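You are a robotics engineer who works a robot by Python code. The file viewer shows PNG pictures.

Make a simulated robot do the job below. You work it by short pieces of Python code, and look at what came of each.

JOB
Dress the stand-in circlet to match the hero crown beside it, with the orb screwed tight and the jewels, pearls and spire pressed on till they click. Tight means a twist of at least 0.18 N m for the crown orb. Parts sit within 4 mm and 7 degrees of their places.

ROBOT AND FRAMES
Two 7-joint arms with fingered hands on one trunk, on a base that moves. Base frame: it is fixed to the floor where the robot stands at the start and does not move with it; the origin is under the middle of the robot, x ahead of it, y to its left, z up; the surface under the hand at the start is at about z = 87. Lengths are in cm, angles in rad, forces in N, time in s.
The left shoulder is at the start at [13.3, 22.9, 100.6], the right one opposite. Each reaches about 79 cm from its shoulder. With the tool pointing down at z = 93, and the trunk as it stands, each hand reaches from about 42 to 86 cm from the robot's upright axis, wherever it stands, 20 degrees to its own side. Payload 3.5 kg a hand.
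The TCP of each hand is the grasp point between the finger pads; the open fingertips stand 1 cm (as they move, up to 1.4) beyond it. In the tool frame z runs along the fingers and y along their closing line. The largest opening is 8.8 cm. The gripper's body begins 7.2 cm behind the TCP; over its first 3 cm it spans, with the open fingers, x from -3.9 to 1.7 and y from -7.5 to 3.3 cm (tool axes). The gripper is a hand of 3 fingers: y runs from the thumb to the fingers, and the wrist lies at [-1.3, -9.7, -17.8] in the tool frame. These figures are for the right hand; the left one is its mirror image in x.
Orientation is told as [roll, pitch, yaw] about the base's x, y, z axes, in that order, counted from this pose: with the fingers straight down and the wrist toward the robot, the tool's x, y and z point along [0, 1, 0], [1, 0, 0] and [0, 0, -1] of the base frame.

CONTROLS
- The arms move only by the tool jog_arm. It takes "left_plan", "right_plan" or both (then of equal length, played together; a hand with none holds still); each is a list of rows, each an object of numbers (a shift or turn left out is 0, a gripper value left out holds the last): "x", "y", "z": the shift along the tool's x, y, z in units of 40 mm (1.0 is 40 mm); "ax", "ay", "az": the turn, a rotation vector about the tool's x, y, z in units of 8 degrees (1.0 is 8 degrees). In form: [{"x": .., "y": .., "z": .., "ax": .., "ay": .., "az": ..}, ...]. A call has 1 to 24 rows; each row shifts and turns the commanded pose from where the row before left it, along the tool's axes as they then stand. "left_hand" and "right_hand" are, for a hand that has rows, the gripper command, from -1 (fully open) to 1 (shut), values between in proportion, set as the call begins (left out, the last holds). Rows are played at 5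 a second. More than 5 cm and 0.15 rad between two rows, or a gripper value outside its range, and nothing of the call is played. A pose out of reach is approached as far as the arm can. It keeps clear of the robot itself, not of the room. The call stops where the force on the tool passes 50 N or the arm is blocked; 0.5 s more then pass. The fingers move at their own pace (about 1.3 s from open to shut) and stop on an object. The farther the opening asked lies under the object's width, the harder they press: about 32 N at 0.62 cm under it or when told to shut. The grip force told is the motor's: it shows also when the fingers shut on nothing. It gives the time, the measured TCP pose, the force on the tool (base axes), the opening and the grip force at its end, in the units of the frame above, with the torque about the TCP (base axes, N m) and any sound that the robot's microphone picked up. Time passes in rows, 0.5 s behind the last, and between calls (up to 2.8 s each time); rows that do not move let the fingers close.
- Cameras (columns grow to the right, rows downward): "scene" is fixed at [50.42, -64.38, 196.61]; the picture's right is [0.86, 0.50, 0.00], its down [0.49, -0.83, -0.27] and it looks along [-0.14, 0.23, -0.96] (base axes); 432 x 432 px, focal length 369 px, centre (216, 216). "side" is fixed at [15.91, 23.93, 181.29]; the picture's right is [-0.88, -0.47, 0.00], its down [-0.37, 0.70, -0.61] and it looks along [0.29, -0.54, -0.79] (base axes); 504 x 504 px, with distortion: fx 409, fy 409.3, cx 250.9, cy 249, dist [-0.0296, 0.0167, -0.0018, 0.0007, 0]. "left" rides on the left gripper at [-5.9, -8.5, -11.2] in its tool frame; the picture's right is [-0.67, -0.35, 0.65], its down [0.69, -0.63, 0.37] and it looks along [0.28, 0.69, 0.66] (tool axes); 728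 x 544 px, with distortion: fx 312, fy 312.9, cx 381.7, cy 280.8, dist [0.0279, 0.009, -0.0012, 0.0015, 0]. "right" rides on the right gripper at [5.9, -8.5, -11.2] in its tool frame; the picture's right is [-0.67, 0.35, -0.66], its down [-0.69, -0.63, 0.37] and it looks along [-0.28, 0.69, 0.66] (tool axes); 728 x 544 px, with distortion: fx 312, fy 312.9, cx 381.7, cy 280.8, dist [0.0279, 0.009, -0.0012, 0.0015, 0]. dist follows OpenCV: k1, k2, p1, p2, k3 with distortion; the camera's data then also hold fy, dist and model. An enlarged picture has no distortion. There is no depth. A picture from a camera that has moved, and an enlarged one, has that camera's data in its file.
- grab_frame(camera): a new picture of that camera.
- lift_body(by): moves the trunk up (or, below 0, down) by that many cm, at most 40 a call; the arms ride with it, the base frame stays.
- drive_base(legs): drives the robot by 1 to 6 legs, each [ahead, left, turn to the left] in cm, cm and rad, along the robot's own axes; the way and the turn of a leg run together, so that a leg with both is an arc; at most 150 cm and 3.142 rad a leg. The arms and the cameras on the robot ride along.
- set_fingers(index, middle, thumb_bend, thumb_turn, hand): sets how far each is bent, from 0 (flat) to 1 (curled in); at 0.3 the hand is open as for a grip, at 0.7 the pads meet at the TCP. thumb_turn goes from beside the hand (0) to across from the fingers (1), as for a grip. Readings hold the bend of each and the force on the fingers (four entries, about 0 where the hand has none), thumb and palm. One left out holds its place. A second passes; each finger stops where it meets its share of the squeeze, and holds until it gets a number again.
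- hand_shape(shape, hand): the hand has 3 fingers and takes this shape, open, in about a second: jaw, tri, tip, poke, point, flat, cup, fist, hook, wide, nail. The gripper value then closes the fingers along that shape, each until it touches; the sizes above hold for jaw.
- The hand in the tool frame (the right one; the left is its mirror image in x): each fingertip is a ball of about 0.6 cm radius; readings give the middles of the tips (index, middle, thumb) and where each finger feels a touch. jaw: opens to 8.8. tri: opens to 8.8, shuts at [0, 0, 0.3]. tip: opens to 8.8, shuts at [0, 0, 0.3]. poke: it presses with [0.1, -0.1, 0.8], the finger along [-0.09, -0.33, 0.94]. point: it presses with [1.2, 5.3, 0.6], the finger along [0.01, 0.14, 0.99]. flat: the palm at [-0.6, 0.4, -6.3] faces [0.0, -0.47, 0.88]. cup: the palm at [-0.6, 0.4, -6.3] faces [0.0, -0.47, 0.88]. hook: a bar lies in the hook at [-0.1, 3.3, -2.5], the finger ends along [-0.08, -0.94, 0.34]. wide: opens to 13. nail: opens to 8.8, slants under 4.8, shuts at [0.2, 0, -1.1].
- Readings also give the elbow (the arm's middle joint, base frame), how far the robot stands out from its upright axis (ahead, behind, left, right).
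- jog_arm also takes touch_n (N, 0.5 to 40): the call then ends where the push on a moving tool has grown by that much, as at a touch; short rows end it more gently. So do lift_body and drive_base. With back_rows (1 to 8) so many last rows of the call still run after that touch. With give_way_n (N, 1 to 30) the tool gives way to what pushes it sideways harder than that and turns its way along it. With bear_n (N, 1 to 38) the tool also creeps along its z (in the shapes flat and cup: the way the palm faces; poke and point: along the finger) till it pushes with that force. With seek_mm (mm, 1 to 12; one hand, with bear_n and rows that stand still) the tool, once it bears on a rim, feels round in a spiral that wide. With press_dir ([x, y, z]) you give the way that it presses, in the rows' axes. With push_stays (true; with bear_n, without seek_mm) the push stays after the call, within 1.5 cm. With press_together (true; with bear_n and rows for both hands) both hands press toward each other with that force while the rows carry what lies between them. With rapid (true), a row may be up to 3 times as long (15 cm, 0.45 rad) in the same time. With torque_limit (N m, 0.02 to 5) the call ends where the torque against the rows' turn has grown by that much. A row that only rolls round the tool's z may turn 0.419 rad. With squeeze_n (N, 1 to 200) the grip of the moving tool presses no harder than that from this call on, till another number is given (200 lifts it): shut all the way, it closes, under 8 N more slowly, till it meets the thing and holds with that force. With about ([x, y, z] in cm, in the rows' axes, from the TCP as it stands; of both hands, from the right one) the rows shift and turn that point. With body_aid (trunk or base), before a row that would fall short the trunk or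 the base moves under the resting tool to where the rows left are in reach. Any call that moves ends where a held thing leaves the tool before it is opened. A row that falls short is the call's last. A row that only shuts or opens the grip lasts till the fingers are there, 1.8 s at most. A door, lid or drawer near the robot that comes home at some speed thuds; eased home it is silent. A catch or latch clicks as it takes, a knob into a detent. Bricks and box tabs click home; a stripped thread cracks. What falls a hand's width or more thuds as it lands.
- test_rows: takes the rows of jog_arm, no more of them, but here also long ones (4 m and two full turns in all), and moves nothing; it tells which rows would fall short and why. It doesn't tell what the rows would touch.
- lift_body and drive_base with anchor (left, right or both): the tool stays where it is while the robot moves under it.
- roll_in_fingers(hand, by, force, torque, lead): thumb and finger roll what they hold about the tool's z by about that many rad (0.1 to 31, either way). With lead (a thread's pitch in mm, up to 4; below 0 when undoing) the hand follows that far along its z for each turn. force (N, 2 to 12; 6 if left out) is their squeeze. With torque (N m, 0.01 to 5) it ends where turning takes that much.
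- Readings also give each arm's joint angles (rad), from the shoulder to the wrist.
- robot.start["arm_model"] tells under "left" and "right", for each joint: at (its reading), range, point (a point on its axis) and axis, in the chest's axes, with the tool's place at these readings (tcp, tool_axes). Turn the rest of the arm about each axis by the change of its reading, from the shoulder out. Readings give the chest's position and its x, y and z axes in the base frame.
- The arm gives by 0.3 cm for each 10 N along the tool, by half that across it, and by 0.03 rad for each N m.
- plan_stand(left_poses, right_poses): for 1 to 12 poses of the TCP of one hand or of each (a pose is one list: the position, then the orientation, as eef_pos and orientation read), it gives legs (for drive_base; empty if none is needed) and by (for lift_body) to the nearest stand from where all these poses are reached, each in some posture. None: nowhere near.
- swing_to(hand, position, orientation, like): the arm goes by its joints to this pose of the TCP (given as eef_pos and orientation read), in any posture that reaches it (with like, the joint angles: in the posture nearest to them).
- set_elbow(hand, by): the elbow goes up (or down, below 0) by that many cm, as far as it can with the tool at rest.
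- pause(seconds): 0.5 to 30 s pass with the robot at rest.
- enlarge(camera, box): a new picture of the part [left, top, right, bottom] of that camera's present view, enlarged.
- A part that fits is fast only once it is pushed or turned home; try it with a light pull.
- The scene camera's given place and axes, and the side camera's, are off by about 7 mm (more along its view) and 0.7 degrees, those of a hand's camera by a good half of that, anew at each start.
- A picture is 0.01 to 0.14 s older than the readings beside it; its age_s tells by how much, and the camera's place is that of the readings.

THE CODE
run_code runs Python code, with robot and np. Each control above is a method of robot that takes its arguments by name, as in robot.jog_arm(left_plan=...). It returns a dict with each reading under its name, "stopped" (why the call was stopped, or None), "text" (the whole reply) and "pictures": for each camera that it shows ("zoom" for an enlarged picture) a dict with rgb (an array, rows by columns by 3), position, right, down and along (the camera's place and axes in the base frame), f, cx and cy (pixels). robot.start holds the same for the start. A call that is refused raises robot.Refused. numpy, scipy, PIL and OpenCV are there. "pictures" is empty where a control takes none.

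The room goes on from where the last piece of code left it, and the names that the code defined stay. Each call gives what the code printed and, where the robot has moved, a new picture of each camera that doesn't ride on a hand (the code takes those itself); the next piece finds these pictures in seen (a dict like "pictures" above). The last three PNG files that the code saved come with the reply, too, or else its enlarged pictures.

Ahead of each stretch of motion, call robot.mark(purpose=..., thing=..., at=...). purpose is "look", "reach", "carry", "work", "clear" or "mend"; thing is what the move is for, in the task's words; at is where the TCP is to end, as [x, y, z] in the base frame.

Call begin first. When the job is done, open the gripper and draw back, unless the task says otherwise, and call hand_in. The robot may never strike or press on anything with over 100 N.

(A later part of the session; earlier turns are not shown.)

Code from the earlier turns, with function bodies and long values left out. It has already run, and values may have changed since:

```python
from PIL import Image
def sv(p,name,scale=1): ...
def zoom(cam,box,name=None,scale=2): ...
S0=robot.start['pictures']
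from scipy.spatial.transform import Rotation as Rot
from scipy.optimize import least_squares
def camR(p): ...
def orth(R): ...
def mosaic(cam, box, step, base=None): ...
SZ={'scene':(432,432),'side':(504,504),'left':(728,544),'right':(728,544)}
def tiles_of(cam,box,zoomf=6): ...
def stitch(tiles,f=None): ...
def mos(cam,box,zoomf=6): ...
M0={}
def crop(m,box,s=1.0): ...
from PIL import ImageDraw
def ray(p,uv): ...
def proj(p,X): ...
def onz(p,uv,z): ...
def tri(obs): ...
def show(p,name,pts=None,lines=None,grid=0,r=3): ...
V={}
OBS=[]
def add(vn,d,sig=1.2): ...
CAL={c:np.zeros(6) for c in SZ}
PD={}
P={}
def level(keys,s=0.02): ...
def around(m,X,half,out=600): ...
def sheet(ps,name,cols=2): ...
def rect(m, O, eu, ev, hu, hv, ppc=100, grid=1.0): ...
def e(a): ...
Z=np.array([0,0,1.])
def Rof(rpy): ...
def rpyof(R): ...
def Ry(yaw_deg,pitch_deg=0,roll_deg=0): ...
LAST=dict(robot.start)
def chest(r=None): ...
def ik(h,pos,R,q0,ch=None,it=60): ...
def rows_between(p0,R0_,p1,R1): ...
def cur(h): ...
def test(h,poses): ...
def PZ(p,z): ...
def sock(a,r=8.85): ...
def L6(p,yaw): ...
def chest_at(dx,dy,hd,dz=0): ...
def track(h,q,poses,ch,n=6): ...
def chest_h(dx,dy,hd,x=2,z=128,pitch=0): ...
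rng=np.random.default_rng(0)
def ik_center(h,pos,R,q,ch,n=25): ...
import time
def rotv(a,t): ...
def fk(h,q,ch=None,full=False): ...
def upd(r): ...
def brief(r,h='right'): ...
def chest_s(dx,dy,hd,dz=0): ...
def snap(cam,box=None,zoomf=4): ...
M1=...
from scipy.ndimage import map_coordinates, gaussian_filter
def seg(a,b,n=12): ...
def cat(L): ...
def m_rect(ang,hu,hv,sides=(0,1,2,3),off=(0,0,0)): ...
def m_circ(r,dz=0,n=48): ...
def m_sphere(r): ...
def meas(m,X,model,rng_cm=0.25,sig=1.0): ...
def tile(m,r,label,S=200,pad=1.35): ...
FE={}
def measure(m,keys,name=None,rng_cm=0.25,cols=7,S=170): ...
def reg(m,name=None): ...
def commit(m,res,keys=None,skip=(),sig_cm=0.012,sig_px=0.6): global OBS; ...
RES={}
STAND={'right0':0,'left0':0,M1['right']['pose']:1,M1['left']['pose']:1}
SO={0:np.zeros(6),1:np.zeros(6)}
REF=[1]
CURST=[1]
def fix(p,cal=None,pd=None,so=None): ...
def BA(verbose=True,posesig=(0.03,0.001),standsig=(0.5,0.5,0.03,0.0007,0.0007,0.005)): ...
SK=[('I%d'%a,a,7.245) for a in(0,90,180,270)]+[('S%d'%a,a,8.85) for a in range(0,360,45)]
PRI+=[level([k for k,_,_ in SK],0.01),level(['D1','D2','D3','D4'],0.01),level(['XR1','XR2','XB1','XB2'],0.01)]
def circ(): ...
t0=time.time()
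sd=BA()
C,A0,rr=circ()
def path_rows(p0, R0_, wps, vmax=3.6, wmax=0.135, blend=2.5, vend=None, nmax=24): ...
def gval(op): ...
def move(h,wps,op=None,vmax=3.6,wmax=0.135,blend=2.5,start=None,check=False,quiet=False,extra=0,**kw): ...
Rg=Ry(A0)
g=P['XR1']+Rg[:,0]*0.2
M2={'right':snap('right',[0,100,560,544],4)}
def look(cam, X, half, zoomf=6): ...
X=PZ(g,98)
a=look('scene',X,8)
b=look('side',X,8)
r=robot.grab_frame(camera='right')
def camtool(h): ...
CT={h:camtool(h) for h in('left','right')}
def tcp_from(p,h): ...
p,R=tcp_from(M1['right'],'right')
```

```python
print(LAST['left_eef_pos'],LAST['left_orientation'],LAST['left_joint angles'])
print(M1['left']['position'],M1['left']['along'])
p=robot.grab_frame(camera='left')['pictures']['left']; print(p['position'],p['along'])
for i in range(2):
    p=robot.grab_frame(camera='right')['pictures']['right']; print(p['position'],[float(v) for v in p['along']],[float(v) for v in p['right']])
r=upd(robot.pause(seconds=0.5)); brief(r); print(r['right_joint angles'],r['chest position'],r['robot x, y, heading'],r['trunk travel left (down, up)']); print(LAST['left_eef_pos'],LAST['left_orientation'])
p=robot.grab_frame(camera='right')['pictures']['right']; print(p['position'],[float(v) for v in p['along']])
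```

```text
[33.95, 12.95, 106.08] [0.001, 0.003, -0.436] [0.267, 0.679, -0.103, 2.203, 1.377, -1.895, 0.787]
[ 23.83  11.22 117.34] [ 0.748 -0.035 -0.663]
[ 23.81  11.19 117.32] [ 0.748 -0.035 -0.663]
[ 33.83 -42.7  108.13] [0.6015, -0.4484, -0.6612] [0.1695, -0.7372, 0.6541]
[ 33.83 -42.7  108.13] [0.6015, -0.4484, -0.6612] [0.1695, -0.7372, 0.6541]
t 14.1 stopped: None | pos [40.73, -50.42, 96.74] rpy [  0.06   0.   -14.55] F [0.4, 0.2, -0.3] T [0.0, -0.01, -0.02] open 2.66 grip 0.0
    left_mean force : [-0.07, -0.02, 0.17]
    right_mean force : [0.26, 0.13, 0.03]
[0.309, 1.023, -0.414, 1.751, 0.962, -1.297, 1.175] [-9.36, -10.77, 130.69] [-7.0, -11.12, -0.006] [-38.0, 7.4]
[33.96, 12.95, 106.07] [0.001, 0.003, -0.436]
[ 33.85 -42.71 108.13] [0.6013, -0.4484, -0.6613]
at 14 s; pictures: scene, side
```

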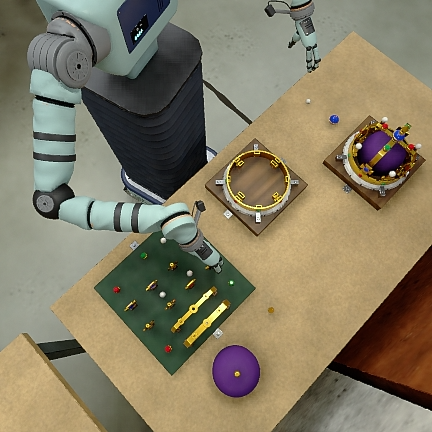

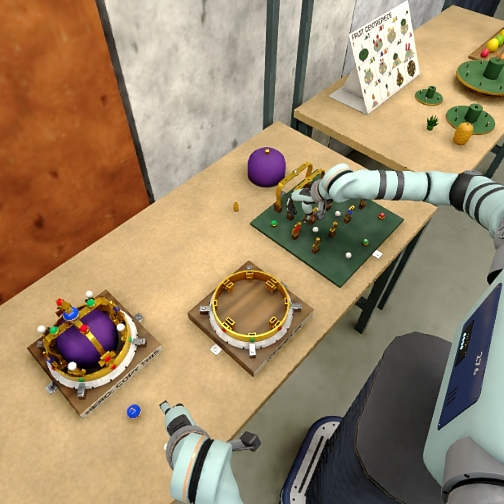

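```python
TN={'right':np.array([5.9,-8.5,-11.2]),'left':np.array([-5.9,-8.5,-11.2])}
RN={'right':orth(np.array([[-0.67,0.35,-0.655],[-0.686,-0.63,0.365],[-0.285,0.693,0.662]]).T),'left':orth(np.array([[-0.67,-0.35,0.655],[0.686,-0.63,0.365],[0.285,0.693,0.662]]).T)}
def toolcam(m):
    # the same picture with the camera's pose in the tool frame
    h=m['cam']; o=dict(m); cal=CAL[h]; R=RN[h]@Rot.from_rotvec(cal[3:]).as_matrix()
    o['position']=TN[h]+RN[h]@cal[:3]; o['right'],o['down'],o['along']=R.T; return o
def overlay(q,pts,X,half,S=600):
    uv=proj(q,X); d=(np.asarray(X)-q['position'])@q['along']; h=half*q['f']/d
    c=crop(q,[uv[0]-h,uv[1]-h,uv[0]+h,uv[1]+h],S/(2*h)); im=Image.fromarray(c['rgb']); dr=ImageDraw.Draw(im)
    for u,v in proj(c,pts): dr.point([(u,v),(u+1,v),(u,v+1),(u+1,v+1)],fill=(255,0,255))
    return im,c
def tipsov(m,tips,X=(0,0,0),half=3,S=600):
    q=toolcam(m); pts=np.concatenate([np.array(t)+m_sphere(0.6)(q,np.array(t))[0] for t in tips]); return overlay(q,pts,np.array(X,float),half,S)[0]
sheet([tipsov(M2['right'],LAST['right_fingertips']),tipsov(M1['right'],robot.start['right_fingertips'],half=7),tipsov(M1['left'],robot.start['left_fingertips'],half=7)],'a.png')
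```

```text
at 14 s; pictures: a.png
```

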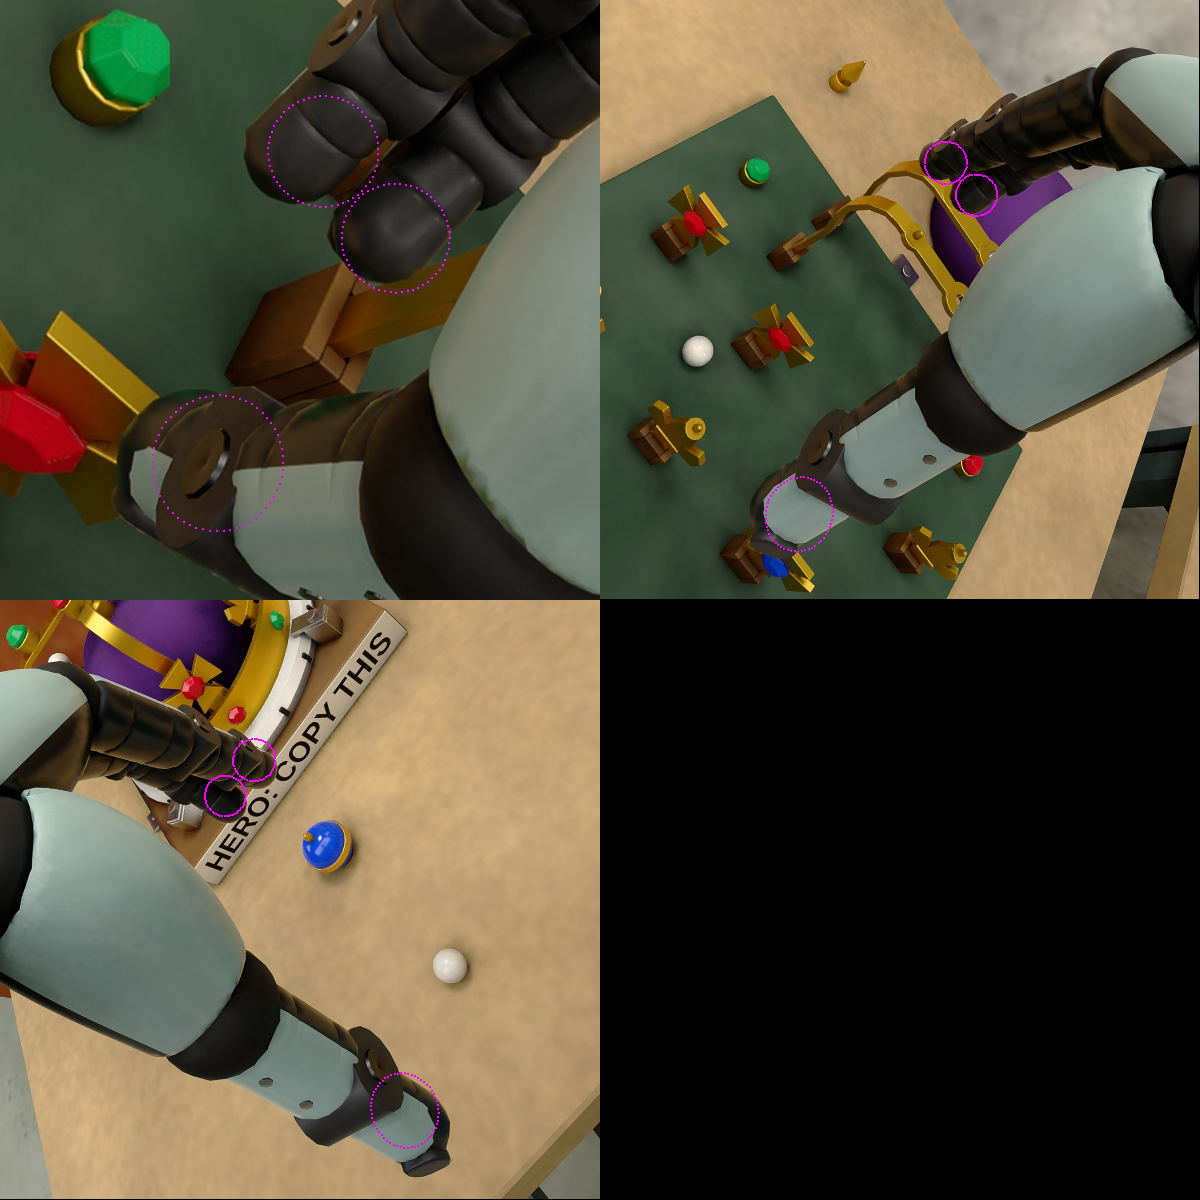

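```python
FE['D1']=FE['D2']=FE['D3']=FE['D4']=m_circ(0.495)
def fuse(m,tcp):
    m['position']=0.5*(m['position']+tcp[0]+tcp[1]@TN[m['cam']]); m['fused']=True
_snap=snap
def snap(cam,box=None,zoomf=4):
    m=_snap(cam,box,zoomf)
    if cam in('left','right'): fuse(m,m['tcp'])
    return m
for h in('left','right'):
    tc=(np.array(robot.start[h+'_eef_pos']),Rof(robot.start[h+'_orientation']))
    for v in V.values():
        if v['pose']==h+'0': fuse(v,tc)
    fuse(M0[h],tc)
    fuse(M1[h],M1[h]['tcp']); reg(M1[h])
fuse(M2['right'],M2['right']['tcp'])
commit(M2['right'],RES['r2'])
PS=(0.055,0.0012)
sd=BA(posesig=PS)
C,A0,rr=circ(); print(C,A0,rr)
for k in ['S0','XR1','XR2','D1']: print(k,P[k],sd[k])
def true_tcp(m):
    q=fix(m); t=toolcam(m); R=camR(q)@camR(t).T; return q['position']-R@t['position'],R
p,R=true_tcp(M2['right']); print(p,np.degrees(rpyof(R)),cur('right')[0])
```

```text
cost 57.2 dof 297
scene [ 0.39  -0.529 -0.227] [ 9.133 -2.085 -2.786] sd [0.215 0.244 0.266] [1.7 1.5 1.8]
side [-0.163 -0.057  0.694] [ 0.434  1.585 -4.915] sd [0.206 0.186 0.274] [1.2 1.5 1.6]
left [ 0.095 -0.107  0.029] [-1.762 -4.268  5.658] sd [0.17  0.168 0.213] [2. 2. 2.]
right [-0.141 -0.003 -0.454] [ 1.978 -1.441 -0.216] sd [0.167 0.158 0.214] [1.8 1.7 1.6]
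stand 0 [ 0.058 -0.03   0.008] [ 0.258 -0.33  -0.4  ]
left0 [-0.007 -0.012  0.013] [0.2 0.1 0.1]
left_110 [ 0.011  0.001 -0.015] [ 0.3 -0.3 -0.2]
right0 [0.008 0.012 0.015] [ 0.8 -0.6 -0.2]
right_110 [-0.027 -0.003 -0.01 ] [-0.7  1.   0.6]
right_136 [ 0.01  -0.004 -0.004] [-0.  -0.3 -0.2]
[ 40.325 -21.787  93.576] -14.716006580585926 [7.191 7.189 7.193 7.186 8.79  8.785 8.766 8.783 8.786 8.777 8.779 8.781]
S0 [ 48.828 -24.018  93.576] [0.169 0.153 0.219]
XR1 [ 40.945 -50.845  92.984] [0.177 0.161 0.221]
XR2 [ 38.921 -58.568  92.984] [0.182 0.169 0.221]
D1 [ 33.706 -48.956  92.698] [0.177 0.161 0.221]
[ 40.687 -50.471  96.841] [  0.124  -0.131 -14.513] [ 40.73 -50.42  96.74]
at 14 s; pictures: none, as the robot has not moved
```

```python
Rg=Ry(A0)
g=P['XR1']+Rg[:,0]*0.23+Rg[:,1]*0.04; g[2]=P['XR1'][2]
st=true_tcp(M2['right'])
r=move('right',[(PZ(g,95),Rg),(g,Rg)],vmax=1.5,start=st)
r=upd(robot.jog_arm(right_plan=[{'x':0}],right_hand=1,squeeze_n=10)); print(r['text'])
m=look('right',g-Z*2.5,4.5,5); M3=m
sv(m,'a.png',1100/m['rgb'].shape[1])
X=PZ(g,92); a=look('scene',X,5); b=look('side',X,5)
sheet([around(a,X,5),around(b,X,5)],'b.png')
```

```text
t 15.4 stopped: None | pos [41.06, -50.63, 93.01] rpy [  0.11   0.23 -15.01] F [0.0, -0.2, 0.0] T [0.0, -0.01, -0.01] open 2.66 grip 0.0
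    right joints allow a turn about the tool's z of : [2.269, -2.094]
   rows 4 err [0.018 0.003 0.026] deg [ 0.17  0.19 -0.3 ] q [0.3, 0.956, -0.447, 1.651, 0.869, -1.204, 1.133] tips [[0.42, 1.89, 0.25], [-0.92, 1.83, 0.36], [-0.02, -1.91, 0.13]]
t: 17.4
left_eef_pos: [33.97, 12.97, 106.06]
left_orientation: [0.001, 0.003, -0.436]
left_ft_force: [-0.5, -1.1, 0.2]
left_mean force: [-0.32, -0.19, 0.04]
left_wrist_torque: [-0.01, 0.01, 0.0]
left_opening: 8.75
left_gripper_force: 0.0
left_shape: jaw
left_bend: [0.3, 0.3, 0.3, 0.97]
left_finger forces: [0.1, 0.1, 0.0, 0.0, 0.0, 0.0]
left_fingertips: [[-0.54, 4.88, 0.15], [0.95, 5.01, 0.38], [0.0, -4.97, 0.09]]
left_joint angles: [0.267, 0.679, -0.103, 2.203, 1.377, -1.895, 0.787]
left_elbow: [5.01, 31.61, 108.79]
right_eef_pos: [41.18, -50.57, 92.92]
right_orientation: [0.002, 0.003, -0.262]
right_ft_force: [2.1, -0.4, 1.6]
right_mean force: [0.65, -0.09, 0.35]
right_wrist_torque: [0.01, 0.01, -0.03]
right_opening: 0.0
right_gripper_force: 10.3
right_shape: jaw
right_bend: [0.69, 0.71, 0.67, 1.0]
right_finger forces: [8.2, 2.8, 0.1, 0.0, 8.1, 0.0]
right_fingertips: [[0.36, 0.32, 0.35], [-0.96, 0.39, 0.27], [0.08, -0.98, 0.2]]
right_touch: [[0.31, -0.09, 0.34], [-0.87, -0.08, 0.31], [0.01, -0.44, 0.22]]
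right_joint angles: [0.3, 0.956, -0.447, 1.651, 0.867, -1.203, 1.133]
right_elbow: [4.4, -57.96, 114.31]
right joints allow a turn about the tool's z of: [2.269, -2.094]
trunk travel left (down, up): [-38.0, 7.4]
robot x, y, heading: [-7.0, -11.12, -0.006]
stands out: [52.2, 26.4, 49.6, 54.9]
chest position: [-9.45, -10.72, 130.79]
chest axes: [[0.9998, -0.0073, -0.0172], [0.0073, 1.0, 0.0003], [0.0172, -0.0004, 0.9999]]
at 17 s; pictures: scene, side, a.png, b.png
```

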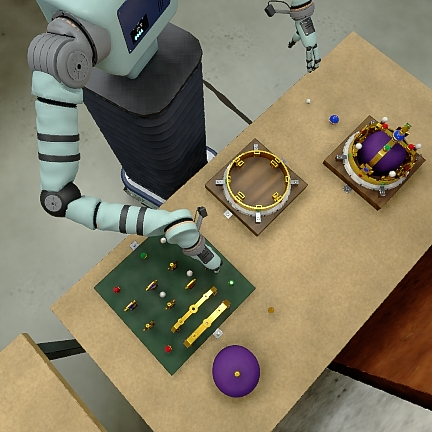

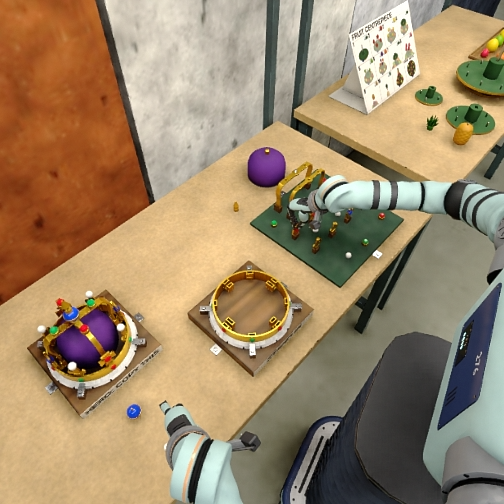

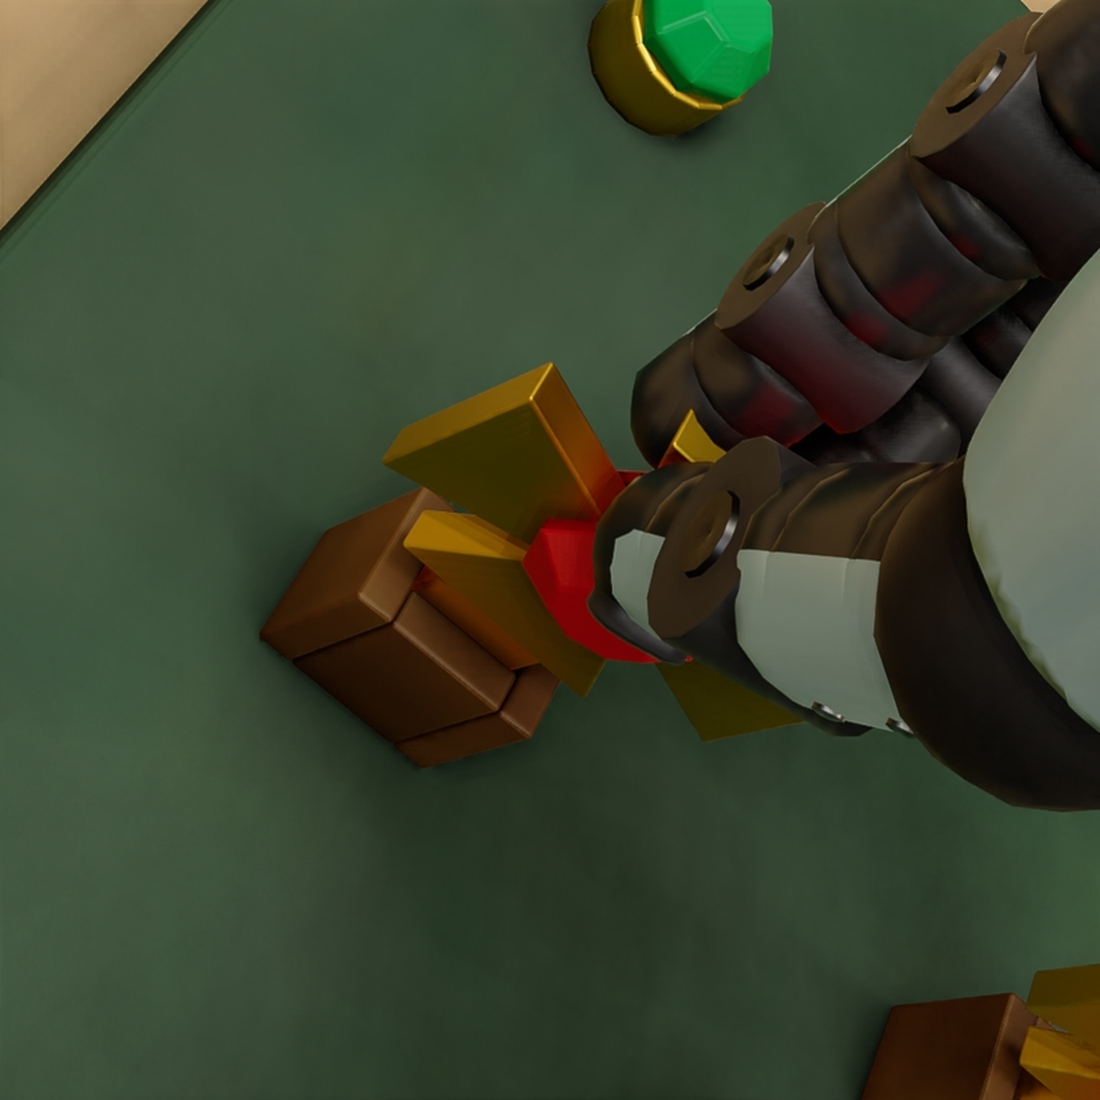

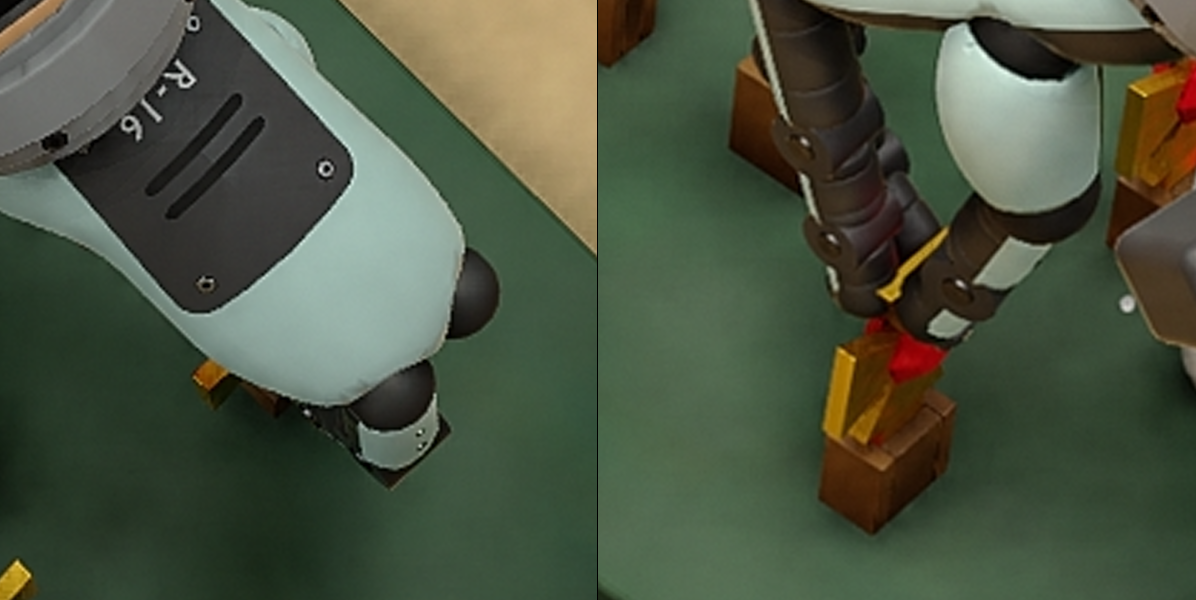

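```python
p,R=cur('right')
tg=P['S0']+Rg[:,0]*0.23+Rg[:,1]*0.26; tg[2]=100.6
robot.mark(purpose='carry',thing='red cross',at=[float(tg[0]),float(tg[1]),97.8])
r=move('right',[(p+Z*1.2,R),(p+Z*3.0,R),(p+Z*6+np.array([0.5,2,0]),R),(PZ(p+(tg-p)*0.45,102.2),Rg),(PZ(tg,102.2),Rg),(tg,Rg)],vmax=2.6,check=True)
print(r['right_touch'],r['right_finger forces'])
M4=snap('right',[0,100,480,544],4)
sv(M4,'a.png',0.6)
X=PZ(tg,97); a4=look('scene',X,5); b4=look('side',X,5)
sheet([around(a4,X,5),around(b4,X,5)],'b.png')
```

```text
t 21.7 stopped: None | pos [49.07, -24.01, 100.38] rpy [ -0.06   0.06 -14.61] F [0.1, 0.9, -0.4] T [0.02, 0.02, -0.01] open 0.0 grip 10.5
    right_touch : [[0.25, -0.14, 0.3], [-0.8, -0.06, 0.35], [0.02, -0.53, 0.21]]
    right joints allow a turn about the tool's z of : [1.396, -2.094]
   rows 16 err [-0.068 -0.148 -0.22 ] deg [-0.04  0.07  0.11] q [0.815, 0.431, -0.695, 1.497, 0.846, -1.799, 1.609] tips [[0.31, 0.21, 0.25], [-0.94, 0.27, 0.33], [0.08, -0.98, 0.2]]
[[0.25, -0.14, 0.3], [-0.8, -0.06, 0.35], [0.02, -0.53, 0.21]] [7.4, 2.6, 0.1, 0.0, 9.9, 0.0]
at 22 s; pictures: scene, side, a.png, b.png
```

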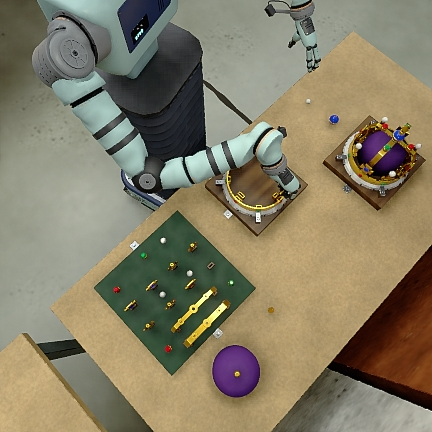

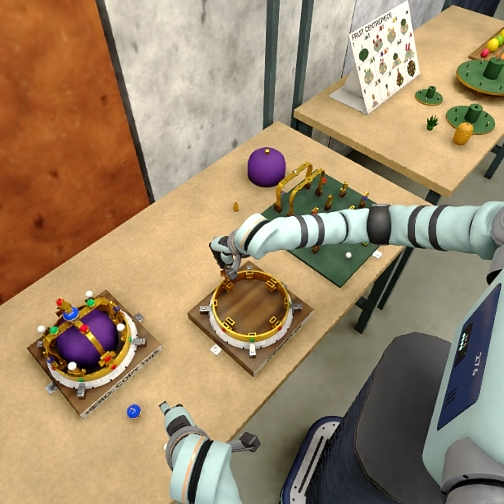

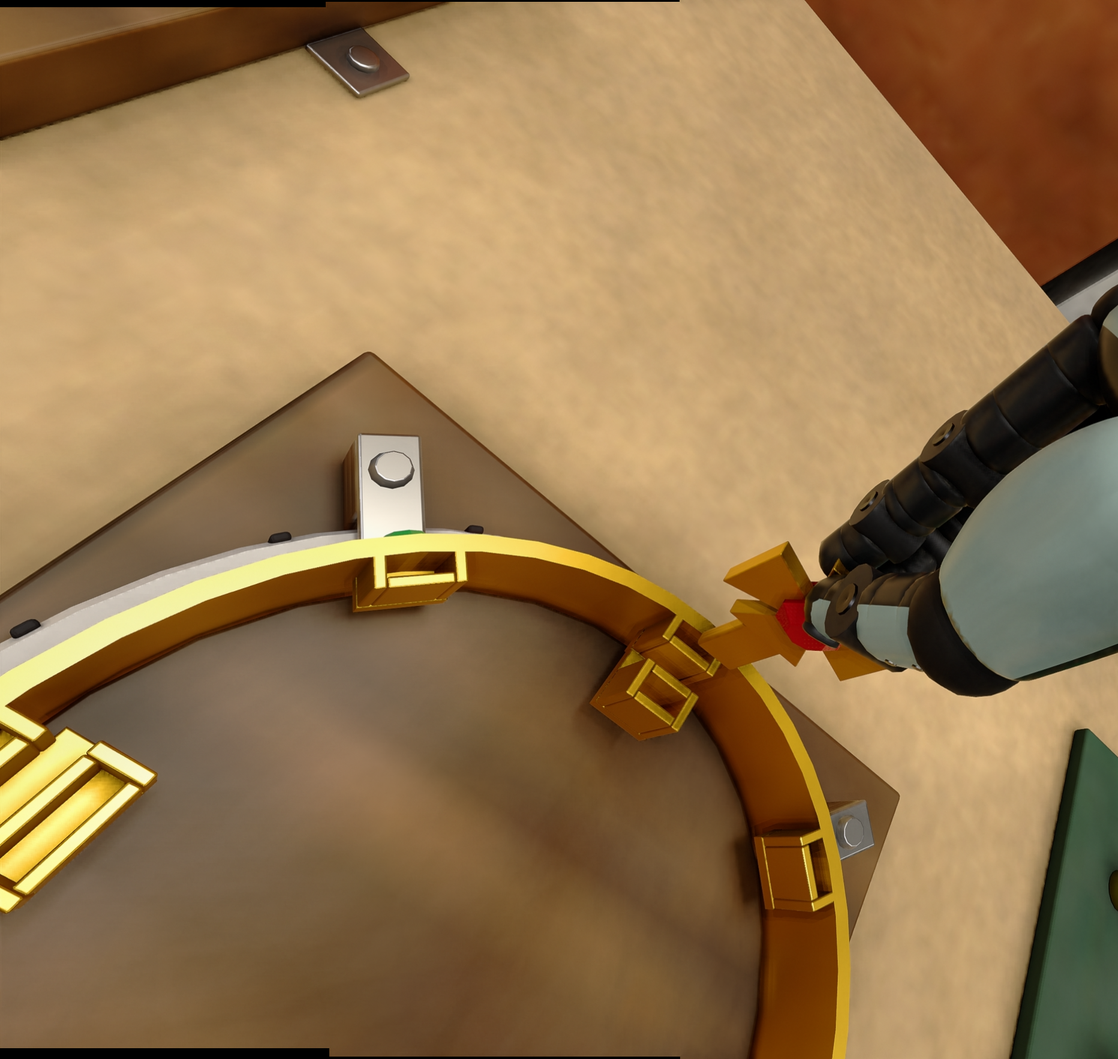

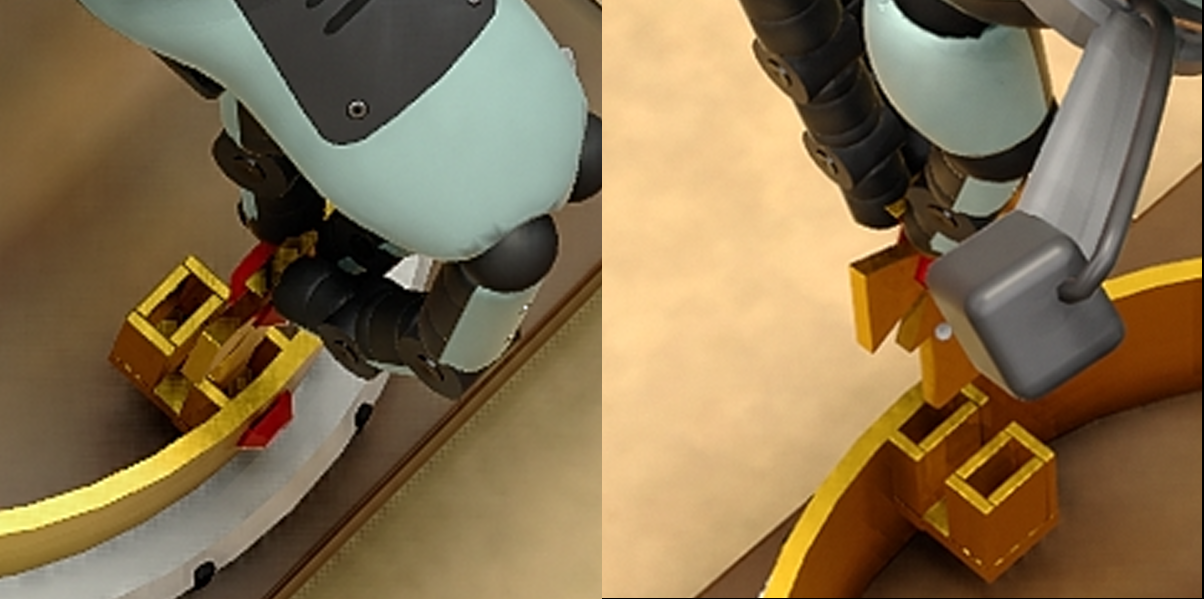

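```python
RES['r4'],T=measure(M4,[k for k,_,_ in SK],'a.png',0.3)
m4=look('right',PZ(tg,96.5),3.6,6)
from scipy.spatial import ConvexHull
def prism(poly,ht):  # polygon in (u,z); thickness along n ; part frame x=u,y=n,z up
    poly=np.array(poly,float); n=len(poly)
    Vv=np.array([[u,s*ht,z] for s in(-1,1) for u,z in poly])
    E=[(i,(i+1)%n) for i in range(n)]+[(n+i,n+(i+1)%n) for i in range(n)]+[(i,n+i) for i in range(n)]
    return dict(V=Vv,E=E,H=ConvexHull(Vv).equations)
def frustum(c,ax,r0,r1,h,n=16,edges=True,ph=0):
    ax=np.array(ax,float); a=np.cross(ax,[0.0,1,0] if abs(ax[1])<0.9 else [0,0,1.]);a/=np.linalg.norm(a);b=np.cross(ax,a); t=np.linspace(0,2*np.pi,n,endpoint=False)[:,None]+ph
    Vv=np.concatenate([np.array(c)+r0*(a*np.cos(t)+b*np.sin(t)),np.array(c)+ax*h+r1*(a*np.cos(t)+b*np.sin(t))])
    E=[(i,(i+1)%n) for i in range(n)]+[(n+i,n+(i+1)%n) for i in range(n)] if edges else []
    return dict(V=Vv,E=E,H=ConvexHull(Vv).equations)
def mk(parts,step=0.09):
    pts=[];tan=[]
    for s in parts:
        for i,j in s['E']:
            L=np.linalg.norm(s['V'][i]-s['V'][j]); n=max(1,int(round(L/step))); t=((np.arange(n)+.5)/n)[:,None]
            pts.append(s['V'][i]+(s['V'][j]-s['V'][i])*t); tan.append(np.tile((s['V'][j]-s['V'][i])/L,(n,1)))
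    pts=np.concatenate(pts);tan=np.concatenate(tan); keep=np.ones(len(pts),bool)
    for ds in ([0,0,0],):
        cnt=sum(((pts@s['H'][:,:3].T+s['H'][:,3]).max(1)<0.004).astype(int) for s in parts); keep&=cnt<=1
    return dict(parts=parts,pts=pts[keep],tan=tan[keep])
def visible(md,c):
    pts=md['pts']; d=c-pts; vis=np.ones(len(pts),bool)
    for s in md['parts']:
        N=s['H'][:,:3]; a=pts@N.T+s['H'][:,3]+0.012; b=d@N.T
        with np.errstate(divide='ignore',invalid='ignore'): t=-a/b
        lo=np.where(b<0,t,-np.inf).max(1); hi=np.where(b>0,t,np.inf).min(1)
        vis&=~((np.maximum(lo,0)<np.minimum(hi,1)))
    return vis
def cross_model(L=6.0):
    ps=[]
    for a in range(4):
        c,s=np.cos(a*np.pi/2),np.sin(a*np.pi/2); poly=np.array([(-0.42,0.3),(0.42,0.3),(1.05,1.9),(-1.05,1.9)])@np.array([[c,s],[-s,c]])+[0,-1.9]; ps.append(prism(poly,0.2))
    ps.append(prism([(-.6,-3.8),(.6,-3.8),(.6,-L),(-.6,-L)],0.2))
    for sg in(-1,1): ps.append(frustum((0,sg*0.2,-1.9),(0,sg,0),0.85,0.45,0.35,8,False))
    return mk(ps)
CROSS=cross_model()
def Rz(a): return Rot.from_euler('z',a,degrees=True).as_matrix()
def draw_model(m,md,pose,half=3.4,S=600,X=None):
    q=fix(m); p,R=pose; vis=visible(md,R.T@(q['position']-p)); pts=md['pts'][vis]@R.T+p
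    return overlay(q,pts,(md['pts'].mean(0)@R.T+p) if X is None else X,half,S)[0]
commit(M4,RES['r4'],skip=['S0']); sd=BA(posesig=PS); C,A0,rr=circ(); print(C,A0)
p,R=true_tcp(M4); print(p,np.degrees(rpyof(R)))
pose=(p+R@np.array([-0.23,-0.33,0.0]),Rz(A0-90))
sheet([around(m4,PZ(tg,96.5),3.4,1000)],'b.png',1)
sheet([draw_model(m,CROSS,pose) for m in (m4,a4,b4)],'c.png')
```

```text
cost 58.0 dof 303
scene [ 0.396 -0.498 -0.295] [ 9.207 -1.988 -3.101] sd [0.208 0.241 0.241] [1.7 1.4 1.5]
side [-0.163 -0.062  0.627] [ 0.293  1.319 -5.072] sd [0.2   0.184 0.255] [1.2 1.4 1.4]
left [ 0.092 -0.089  0.031] [-2.012 -4.578  5.574] sd [0.168 0.165 0.212] [2.  1.9 1.8]
right [-0.133  0.022 -0.422] [ 2.27  -1.701 -0.087] sd [0.165 0.152 0.209] [1.7 1.7 1.4]
stand 0 [ 0.07  -0.022  0.012] [ 0.178 -0.396 -0.417]
left0 [-0.    -0.018  0.014] [0.1 0.  0.1]
left_110 [ 0.007  0.01  -0.016] [ 0.4 -0.3 -0.1]
right0 [0.001 0.017 0.026] [ 0.9 -0.6 -0. ]
right_110 [-0.029 -0.     0.003] [-0.7  0.9  0.7]
right_136 [ 0.025  0.012 -0.002] [-0.  -0.4 -0.1]
right_217 [-0.009 -0.028 -0.027] [ 0.   0.1 -0.3]
[ 40.347 -21.774  93.545] -14.698457288495234
[ 49.094 -24.066 100.466] [ -0.071  -0.027 -14.525]
at 22 s; pictures: a.png, b.png, c.png
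```

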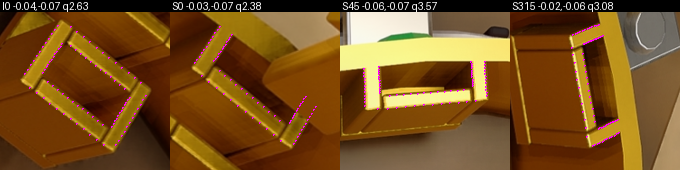

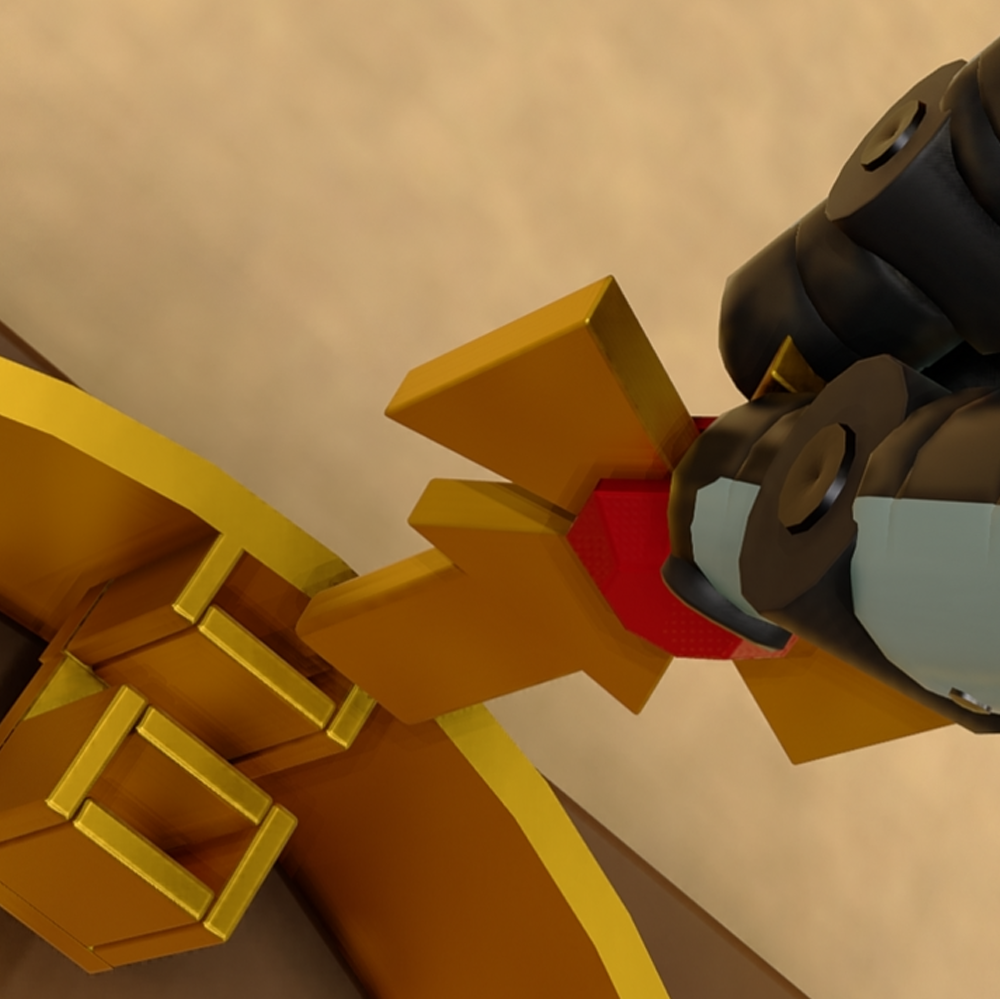

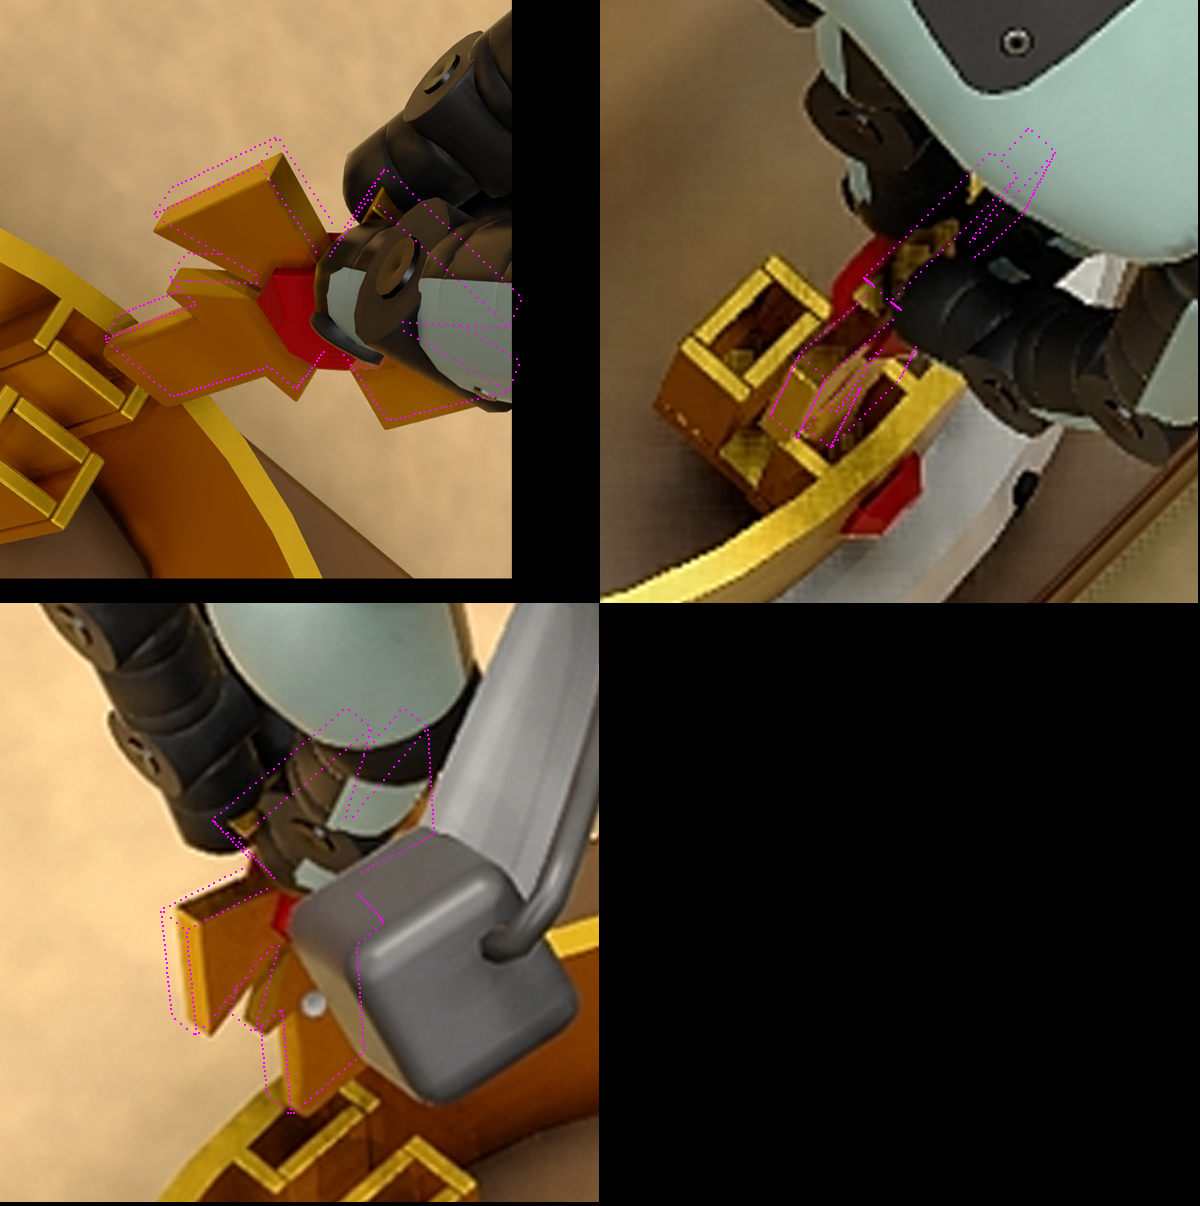

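```python
from scipy.optimize import minimize
from scipy.ndimage import maximum_filter
def goldmask(rgb):
    r,g,b=[rgb[...,i].astype(float) for i in range(3)]
    return ((r>75)&(r>b*2.0)&(g>r*0.42)&(g<r*1.08))|((r>230)&(g>200)&(b<g-40))
def prep(m,md,pose,half=4.0,ppc=None,mask=goldmask):
    q=fix(m); p,R=pose; X=md['pts'].mean(0)@R.T+p; d=(X-q['position'])@q['along']; uv=proj(q,X); h=half*q['f']/d
    s=min(1.0,60/(q['f']/d)); c=crop(q,[uv[0]-h,uv[1]-h,uv[0]+h,uv[1]+h],s); c['ppc']=c['f']/d
    c['im']=np.sqrt(c['rgb'].astype(np.float32)+10); c['R']=camR(c); c['g']={}
    c['mask']=maximum_filter(mask(c['rgb']),5).astype(np.float32) if mask else np.ones(c['rgb'].shape[:2],np.float32)
    return c
def escore(c,pts,tan,sig):
    if sig not in c['g']:
        s=max(0.8,sig*c['ppc']); gx=gaussian_filter(c['im'],(0.8,0.8,0),order=(0,1,0)); gy=gaussian_filter(c['im'],(0.8,0.8,0),order=(1,0,0))
        J=[(gx*gx).sum(2),(gx*gy).sum(2),(gy*gy).sum(2)]; w=c['mask']/(np.sqrt(J[0]+J[2])+0.12)**1.6
        c['g'][sig]=[gaussian_filter(j*w,s) if sig>0.01 else j*w for j in J]
    Q=(pts-c['position'])@c['R']; T=tan@c['R']; uv=Q[:,:2]/Q[:,2:]; tv=T[:,:2]-uv*T[:,2:]; L=np.linalg.norm(tv,axis=1); tv/=L[:,None]+1e-9
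    uv=uv*c['f']+[c['cx'],c['cy']]; co=[uv[:,1],uv[:,0]]; a,b,d=[map_coordinates(j,co,order=1) for j in c['g'][sig]]
    nx,ny=-tv[:,1],tv[:,0]
    return (L*(a*nx*nx+2*b*nx*ny+d*ny*ny-0.5*(a*ny*ny-2*b*nx*ny+d*nx*nx))).sum()
def fitpose(ms,md,pose,wts=None,prior=(0.3,0.3,0.3,0.06,0.06,0.06),half=4.0,sigs=(0.12,0.06,0.03,0.0),mask=goldmask,extra=None,pw=0.5):
    cs=[prep(m,md,pose,half,mask=mask) for m in ms]; wts=wts or [1]*len(ms); p0,R0_=pose; cen=md['pts'].mean(0); sc=np.array([1,1,1,0.4,0.4,0.4])*0.1; pr=np.array(prior)
    def ps(x):
        x=x*sc; R=R0_@Rot.from_rotvec(x[3:]).as_matrix(); return p0+R0_@(cen+x[:3])-R@cen,R
    x=np.zeros(6)
    for sig in sigs:
        p,R=ps(x); vis=[visible(md,R.T@(c['position']-p)) for c in cs]
        def f(x):
            p,R=ps(x); s=0
            for c,v,w in zip(cs,vis,wts): s+=w*escore(c,md['pts'][v]@R.T+p,md['tan'][v]@R.T,sig)
            return -s*(1+sig*25)+pw*np.sum((x*sc/pr)**2)+(extra(p,R) if extra else 0)
        best=None
        for k in range(4 if sig==sigs[0] else 2):
            x1=x+(rng.normal(size=6)*np.minimum(sig*10+0.1,pr/sc) if k else 0)
            s=minimize(f,x1,method='Nelder-Mead',options=dict(initial_simplex=x1+np.vstack([np.zeros(6),np.diag(np.minimum(sig*10+0.25,pr/sc))]),xatol=0.02,fatol=0.02,maxfev=700))
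            if best is None or s.fun<best.fun: best=s
        x=best.x
    return ps(x)
def report(pose,key,ang,L=6.0):
    p,R=pose; Rt=Rz(ang-90); tip=p+R@np.array([0,0,-L]); d=tip-P[key]
    w=np.degrees(Rt.T@Rot.from_matrix(R@Rt.T).as_rotvec())
    print('tang tip - socket: along width %.3f normal %.3f height %.3f | tilt about width %.2f about normal %.2f yaw %.2f'%(*(Rt.T@d),*w),'top',p)
t0=time.time()
f1=fitpose([m4],CROSS,pose); report(f1,'S0',A0)
f2=fitpose([m4,a4,b4],CROSS,pose); report(f2,'S0',A0); print(time.time()-t0)
p,R=true_tcp(M4); print('in tool',R.T@(f2[0]-p))
sheet([draw_model(m,CROSS,f2,3.0) for m in (m4,a4,b4)],'c.png')
```

```text
tang tip - socket: along width 0.316 normal -0.159 height 0.708 | tilt about width -1.39 about normal 1.28 yaw 1.43 top [ 48.732 -24.435 100.249]
tang tip - socket: along width 0.265 normal -0.234 height 0.864 | tilt about width -1.15 about normal 1.04 yaw 1.60 top [ 48.654 -24.337 100.406]
3.8435678482055664
in tool [-0.373 -0.358  0.059]
at 22 s; pictures: c.png
```

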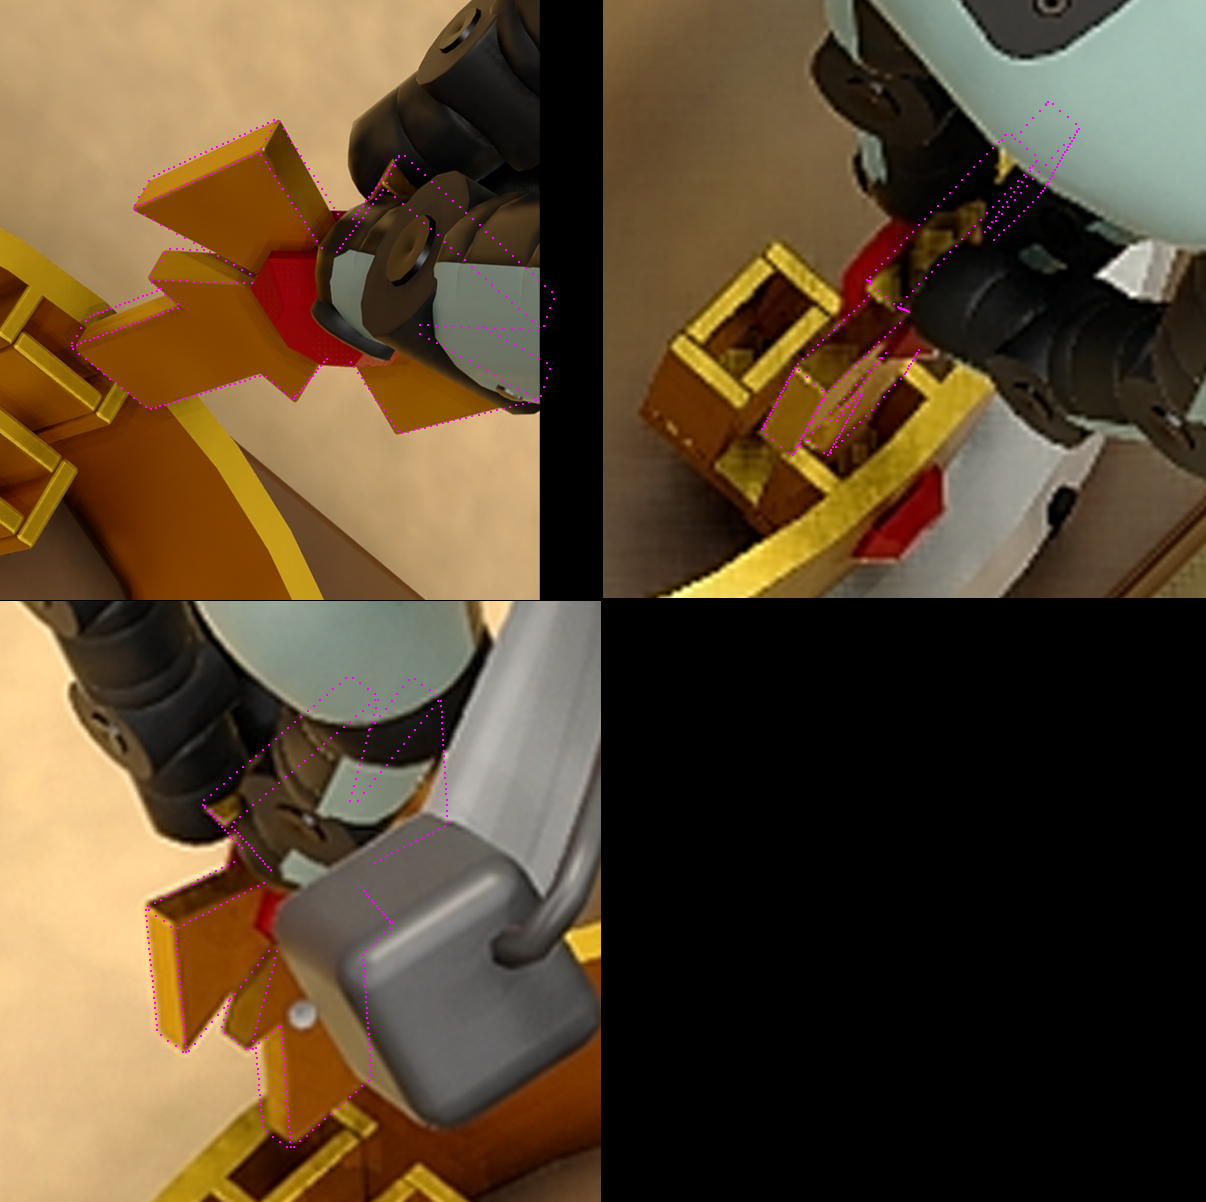

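```python
CROSS=cross_model(5.97)
def tcp_for(st,pose,tpose):
    dR=tpose[1]@pose[1].T
    return tpose[0]+dR@(st[0]-pose[0]),dR@st[1]
st=true_tcp(M4); Rt=Rz(A0-90)
tp=(P['S0']+Z*(5.97+0.18),Rt)
r=move('right',[tcp_for(st,f2,tp)],vmax=0.5,start=st)
def pnp(m,keys,rng_cm=0.25,it=2,name=None,minq=1.6):
    # correct this hand picture's pose on known points (translation + small turn)
    res,T=measure(m,keys,None,rng_cm); res={k:r for k,r in res.items() if r['q']>minq}
    if name and T: sheet(T,name,min(7,len(T)))
    STAND.setdefault(m['pose'],CURST[0])
    def f(x):
        q=fix(m,None,x); return np.concatenate([x/np.array([PS[0]]*3+[PS[1]]*3)]+[(proj(q,P[k])-r['uv'])*r['dep']/m['f']/0.015 for k,r in res.items()])
    s=least_squares(f,np.zeros(6),loss='soft_l1',f_scale=1.5,x_scale=[.05]*3+[.001]*3); PD[m['pose']]=s.x
    print('pnp',s.x[:3],(s.x[3:]*1000).round(1),{k:(s.fun[6+2*i:8+2*i]*0.015).round(2).tolist() for i,k in enumerate(res)})
    return res
m5=snap('right',[130,300,440,544],5)
res=pnp(m5,['I0','S45','S315'],name='a.png')
X=PZ(tg,96.5); a5=look('scene',X,4); b5=look('side',X,4)
f3=fitpose([m5,a5,b5],CROSS,tp); report(f3,'S0',A0,5.97)
sheet([draw_model(m,CROSS,f3,3.0) for m in (m5,a5,b5)]+[around(m5,P['S0'],1.5)],'c.png')
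```

```text
t 22.6 stopped: None | pos [49.31, -23.69, 99.75] rpy [ -1.2   -1.38 -16.21] F [0.0, 0.2, -1.3] T [0.0, 0.02, 0.04] open 0.03 grip 9.4
    right_touch : [[0.5, -0.02, 0.27], [-0.86, -0.06, 0.33], [-0.02, -0.41, 0.23]]
    right joints allow a turn about the tool's z of : [1.396, -2.094]
   rows 2 err [ 0.005  0.055 -0.004] deg [-0.15 -0.16 -0.1 ] q [0.817, 0.407, -0.716, 1.471, 0.794, -1.806, 1.648] tips [[0.41, 0.34, 0.44], [-0.94, 0.27, 0.33], [0.08, -0.76, 0.19]]
pnp [-0.006  0.021  0.01 ] [0.1 0.  0. ] {'I0': [0.01, -0.0], 'S45': [-0.0, -0.0], 'S315': [-0.0, 0.0]}
tang tip - socket: along width -0.322 normal -0.243 height 0.259 | tilt about width -3.49 about normal 2.47 yaw -1.71 top [ 48.985 -23.978  99.757]
at 23 s; pictures: scene, side, a.png, c.png
```

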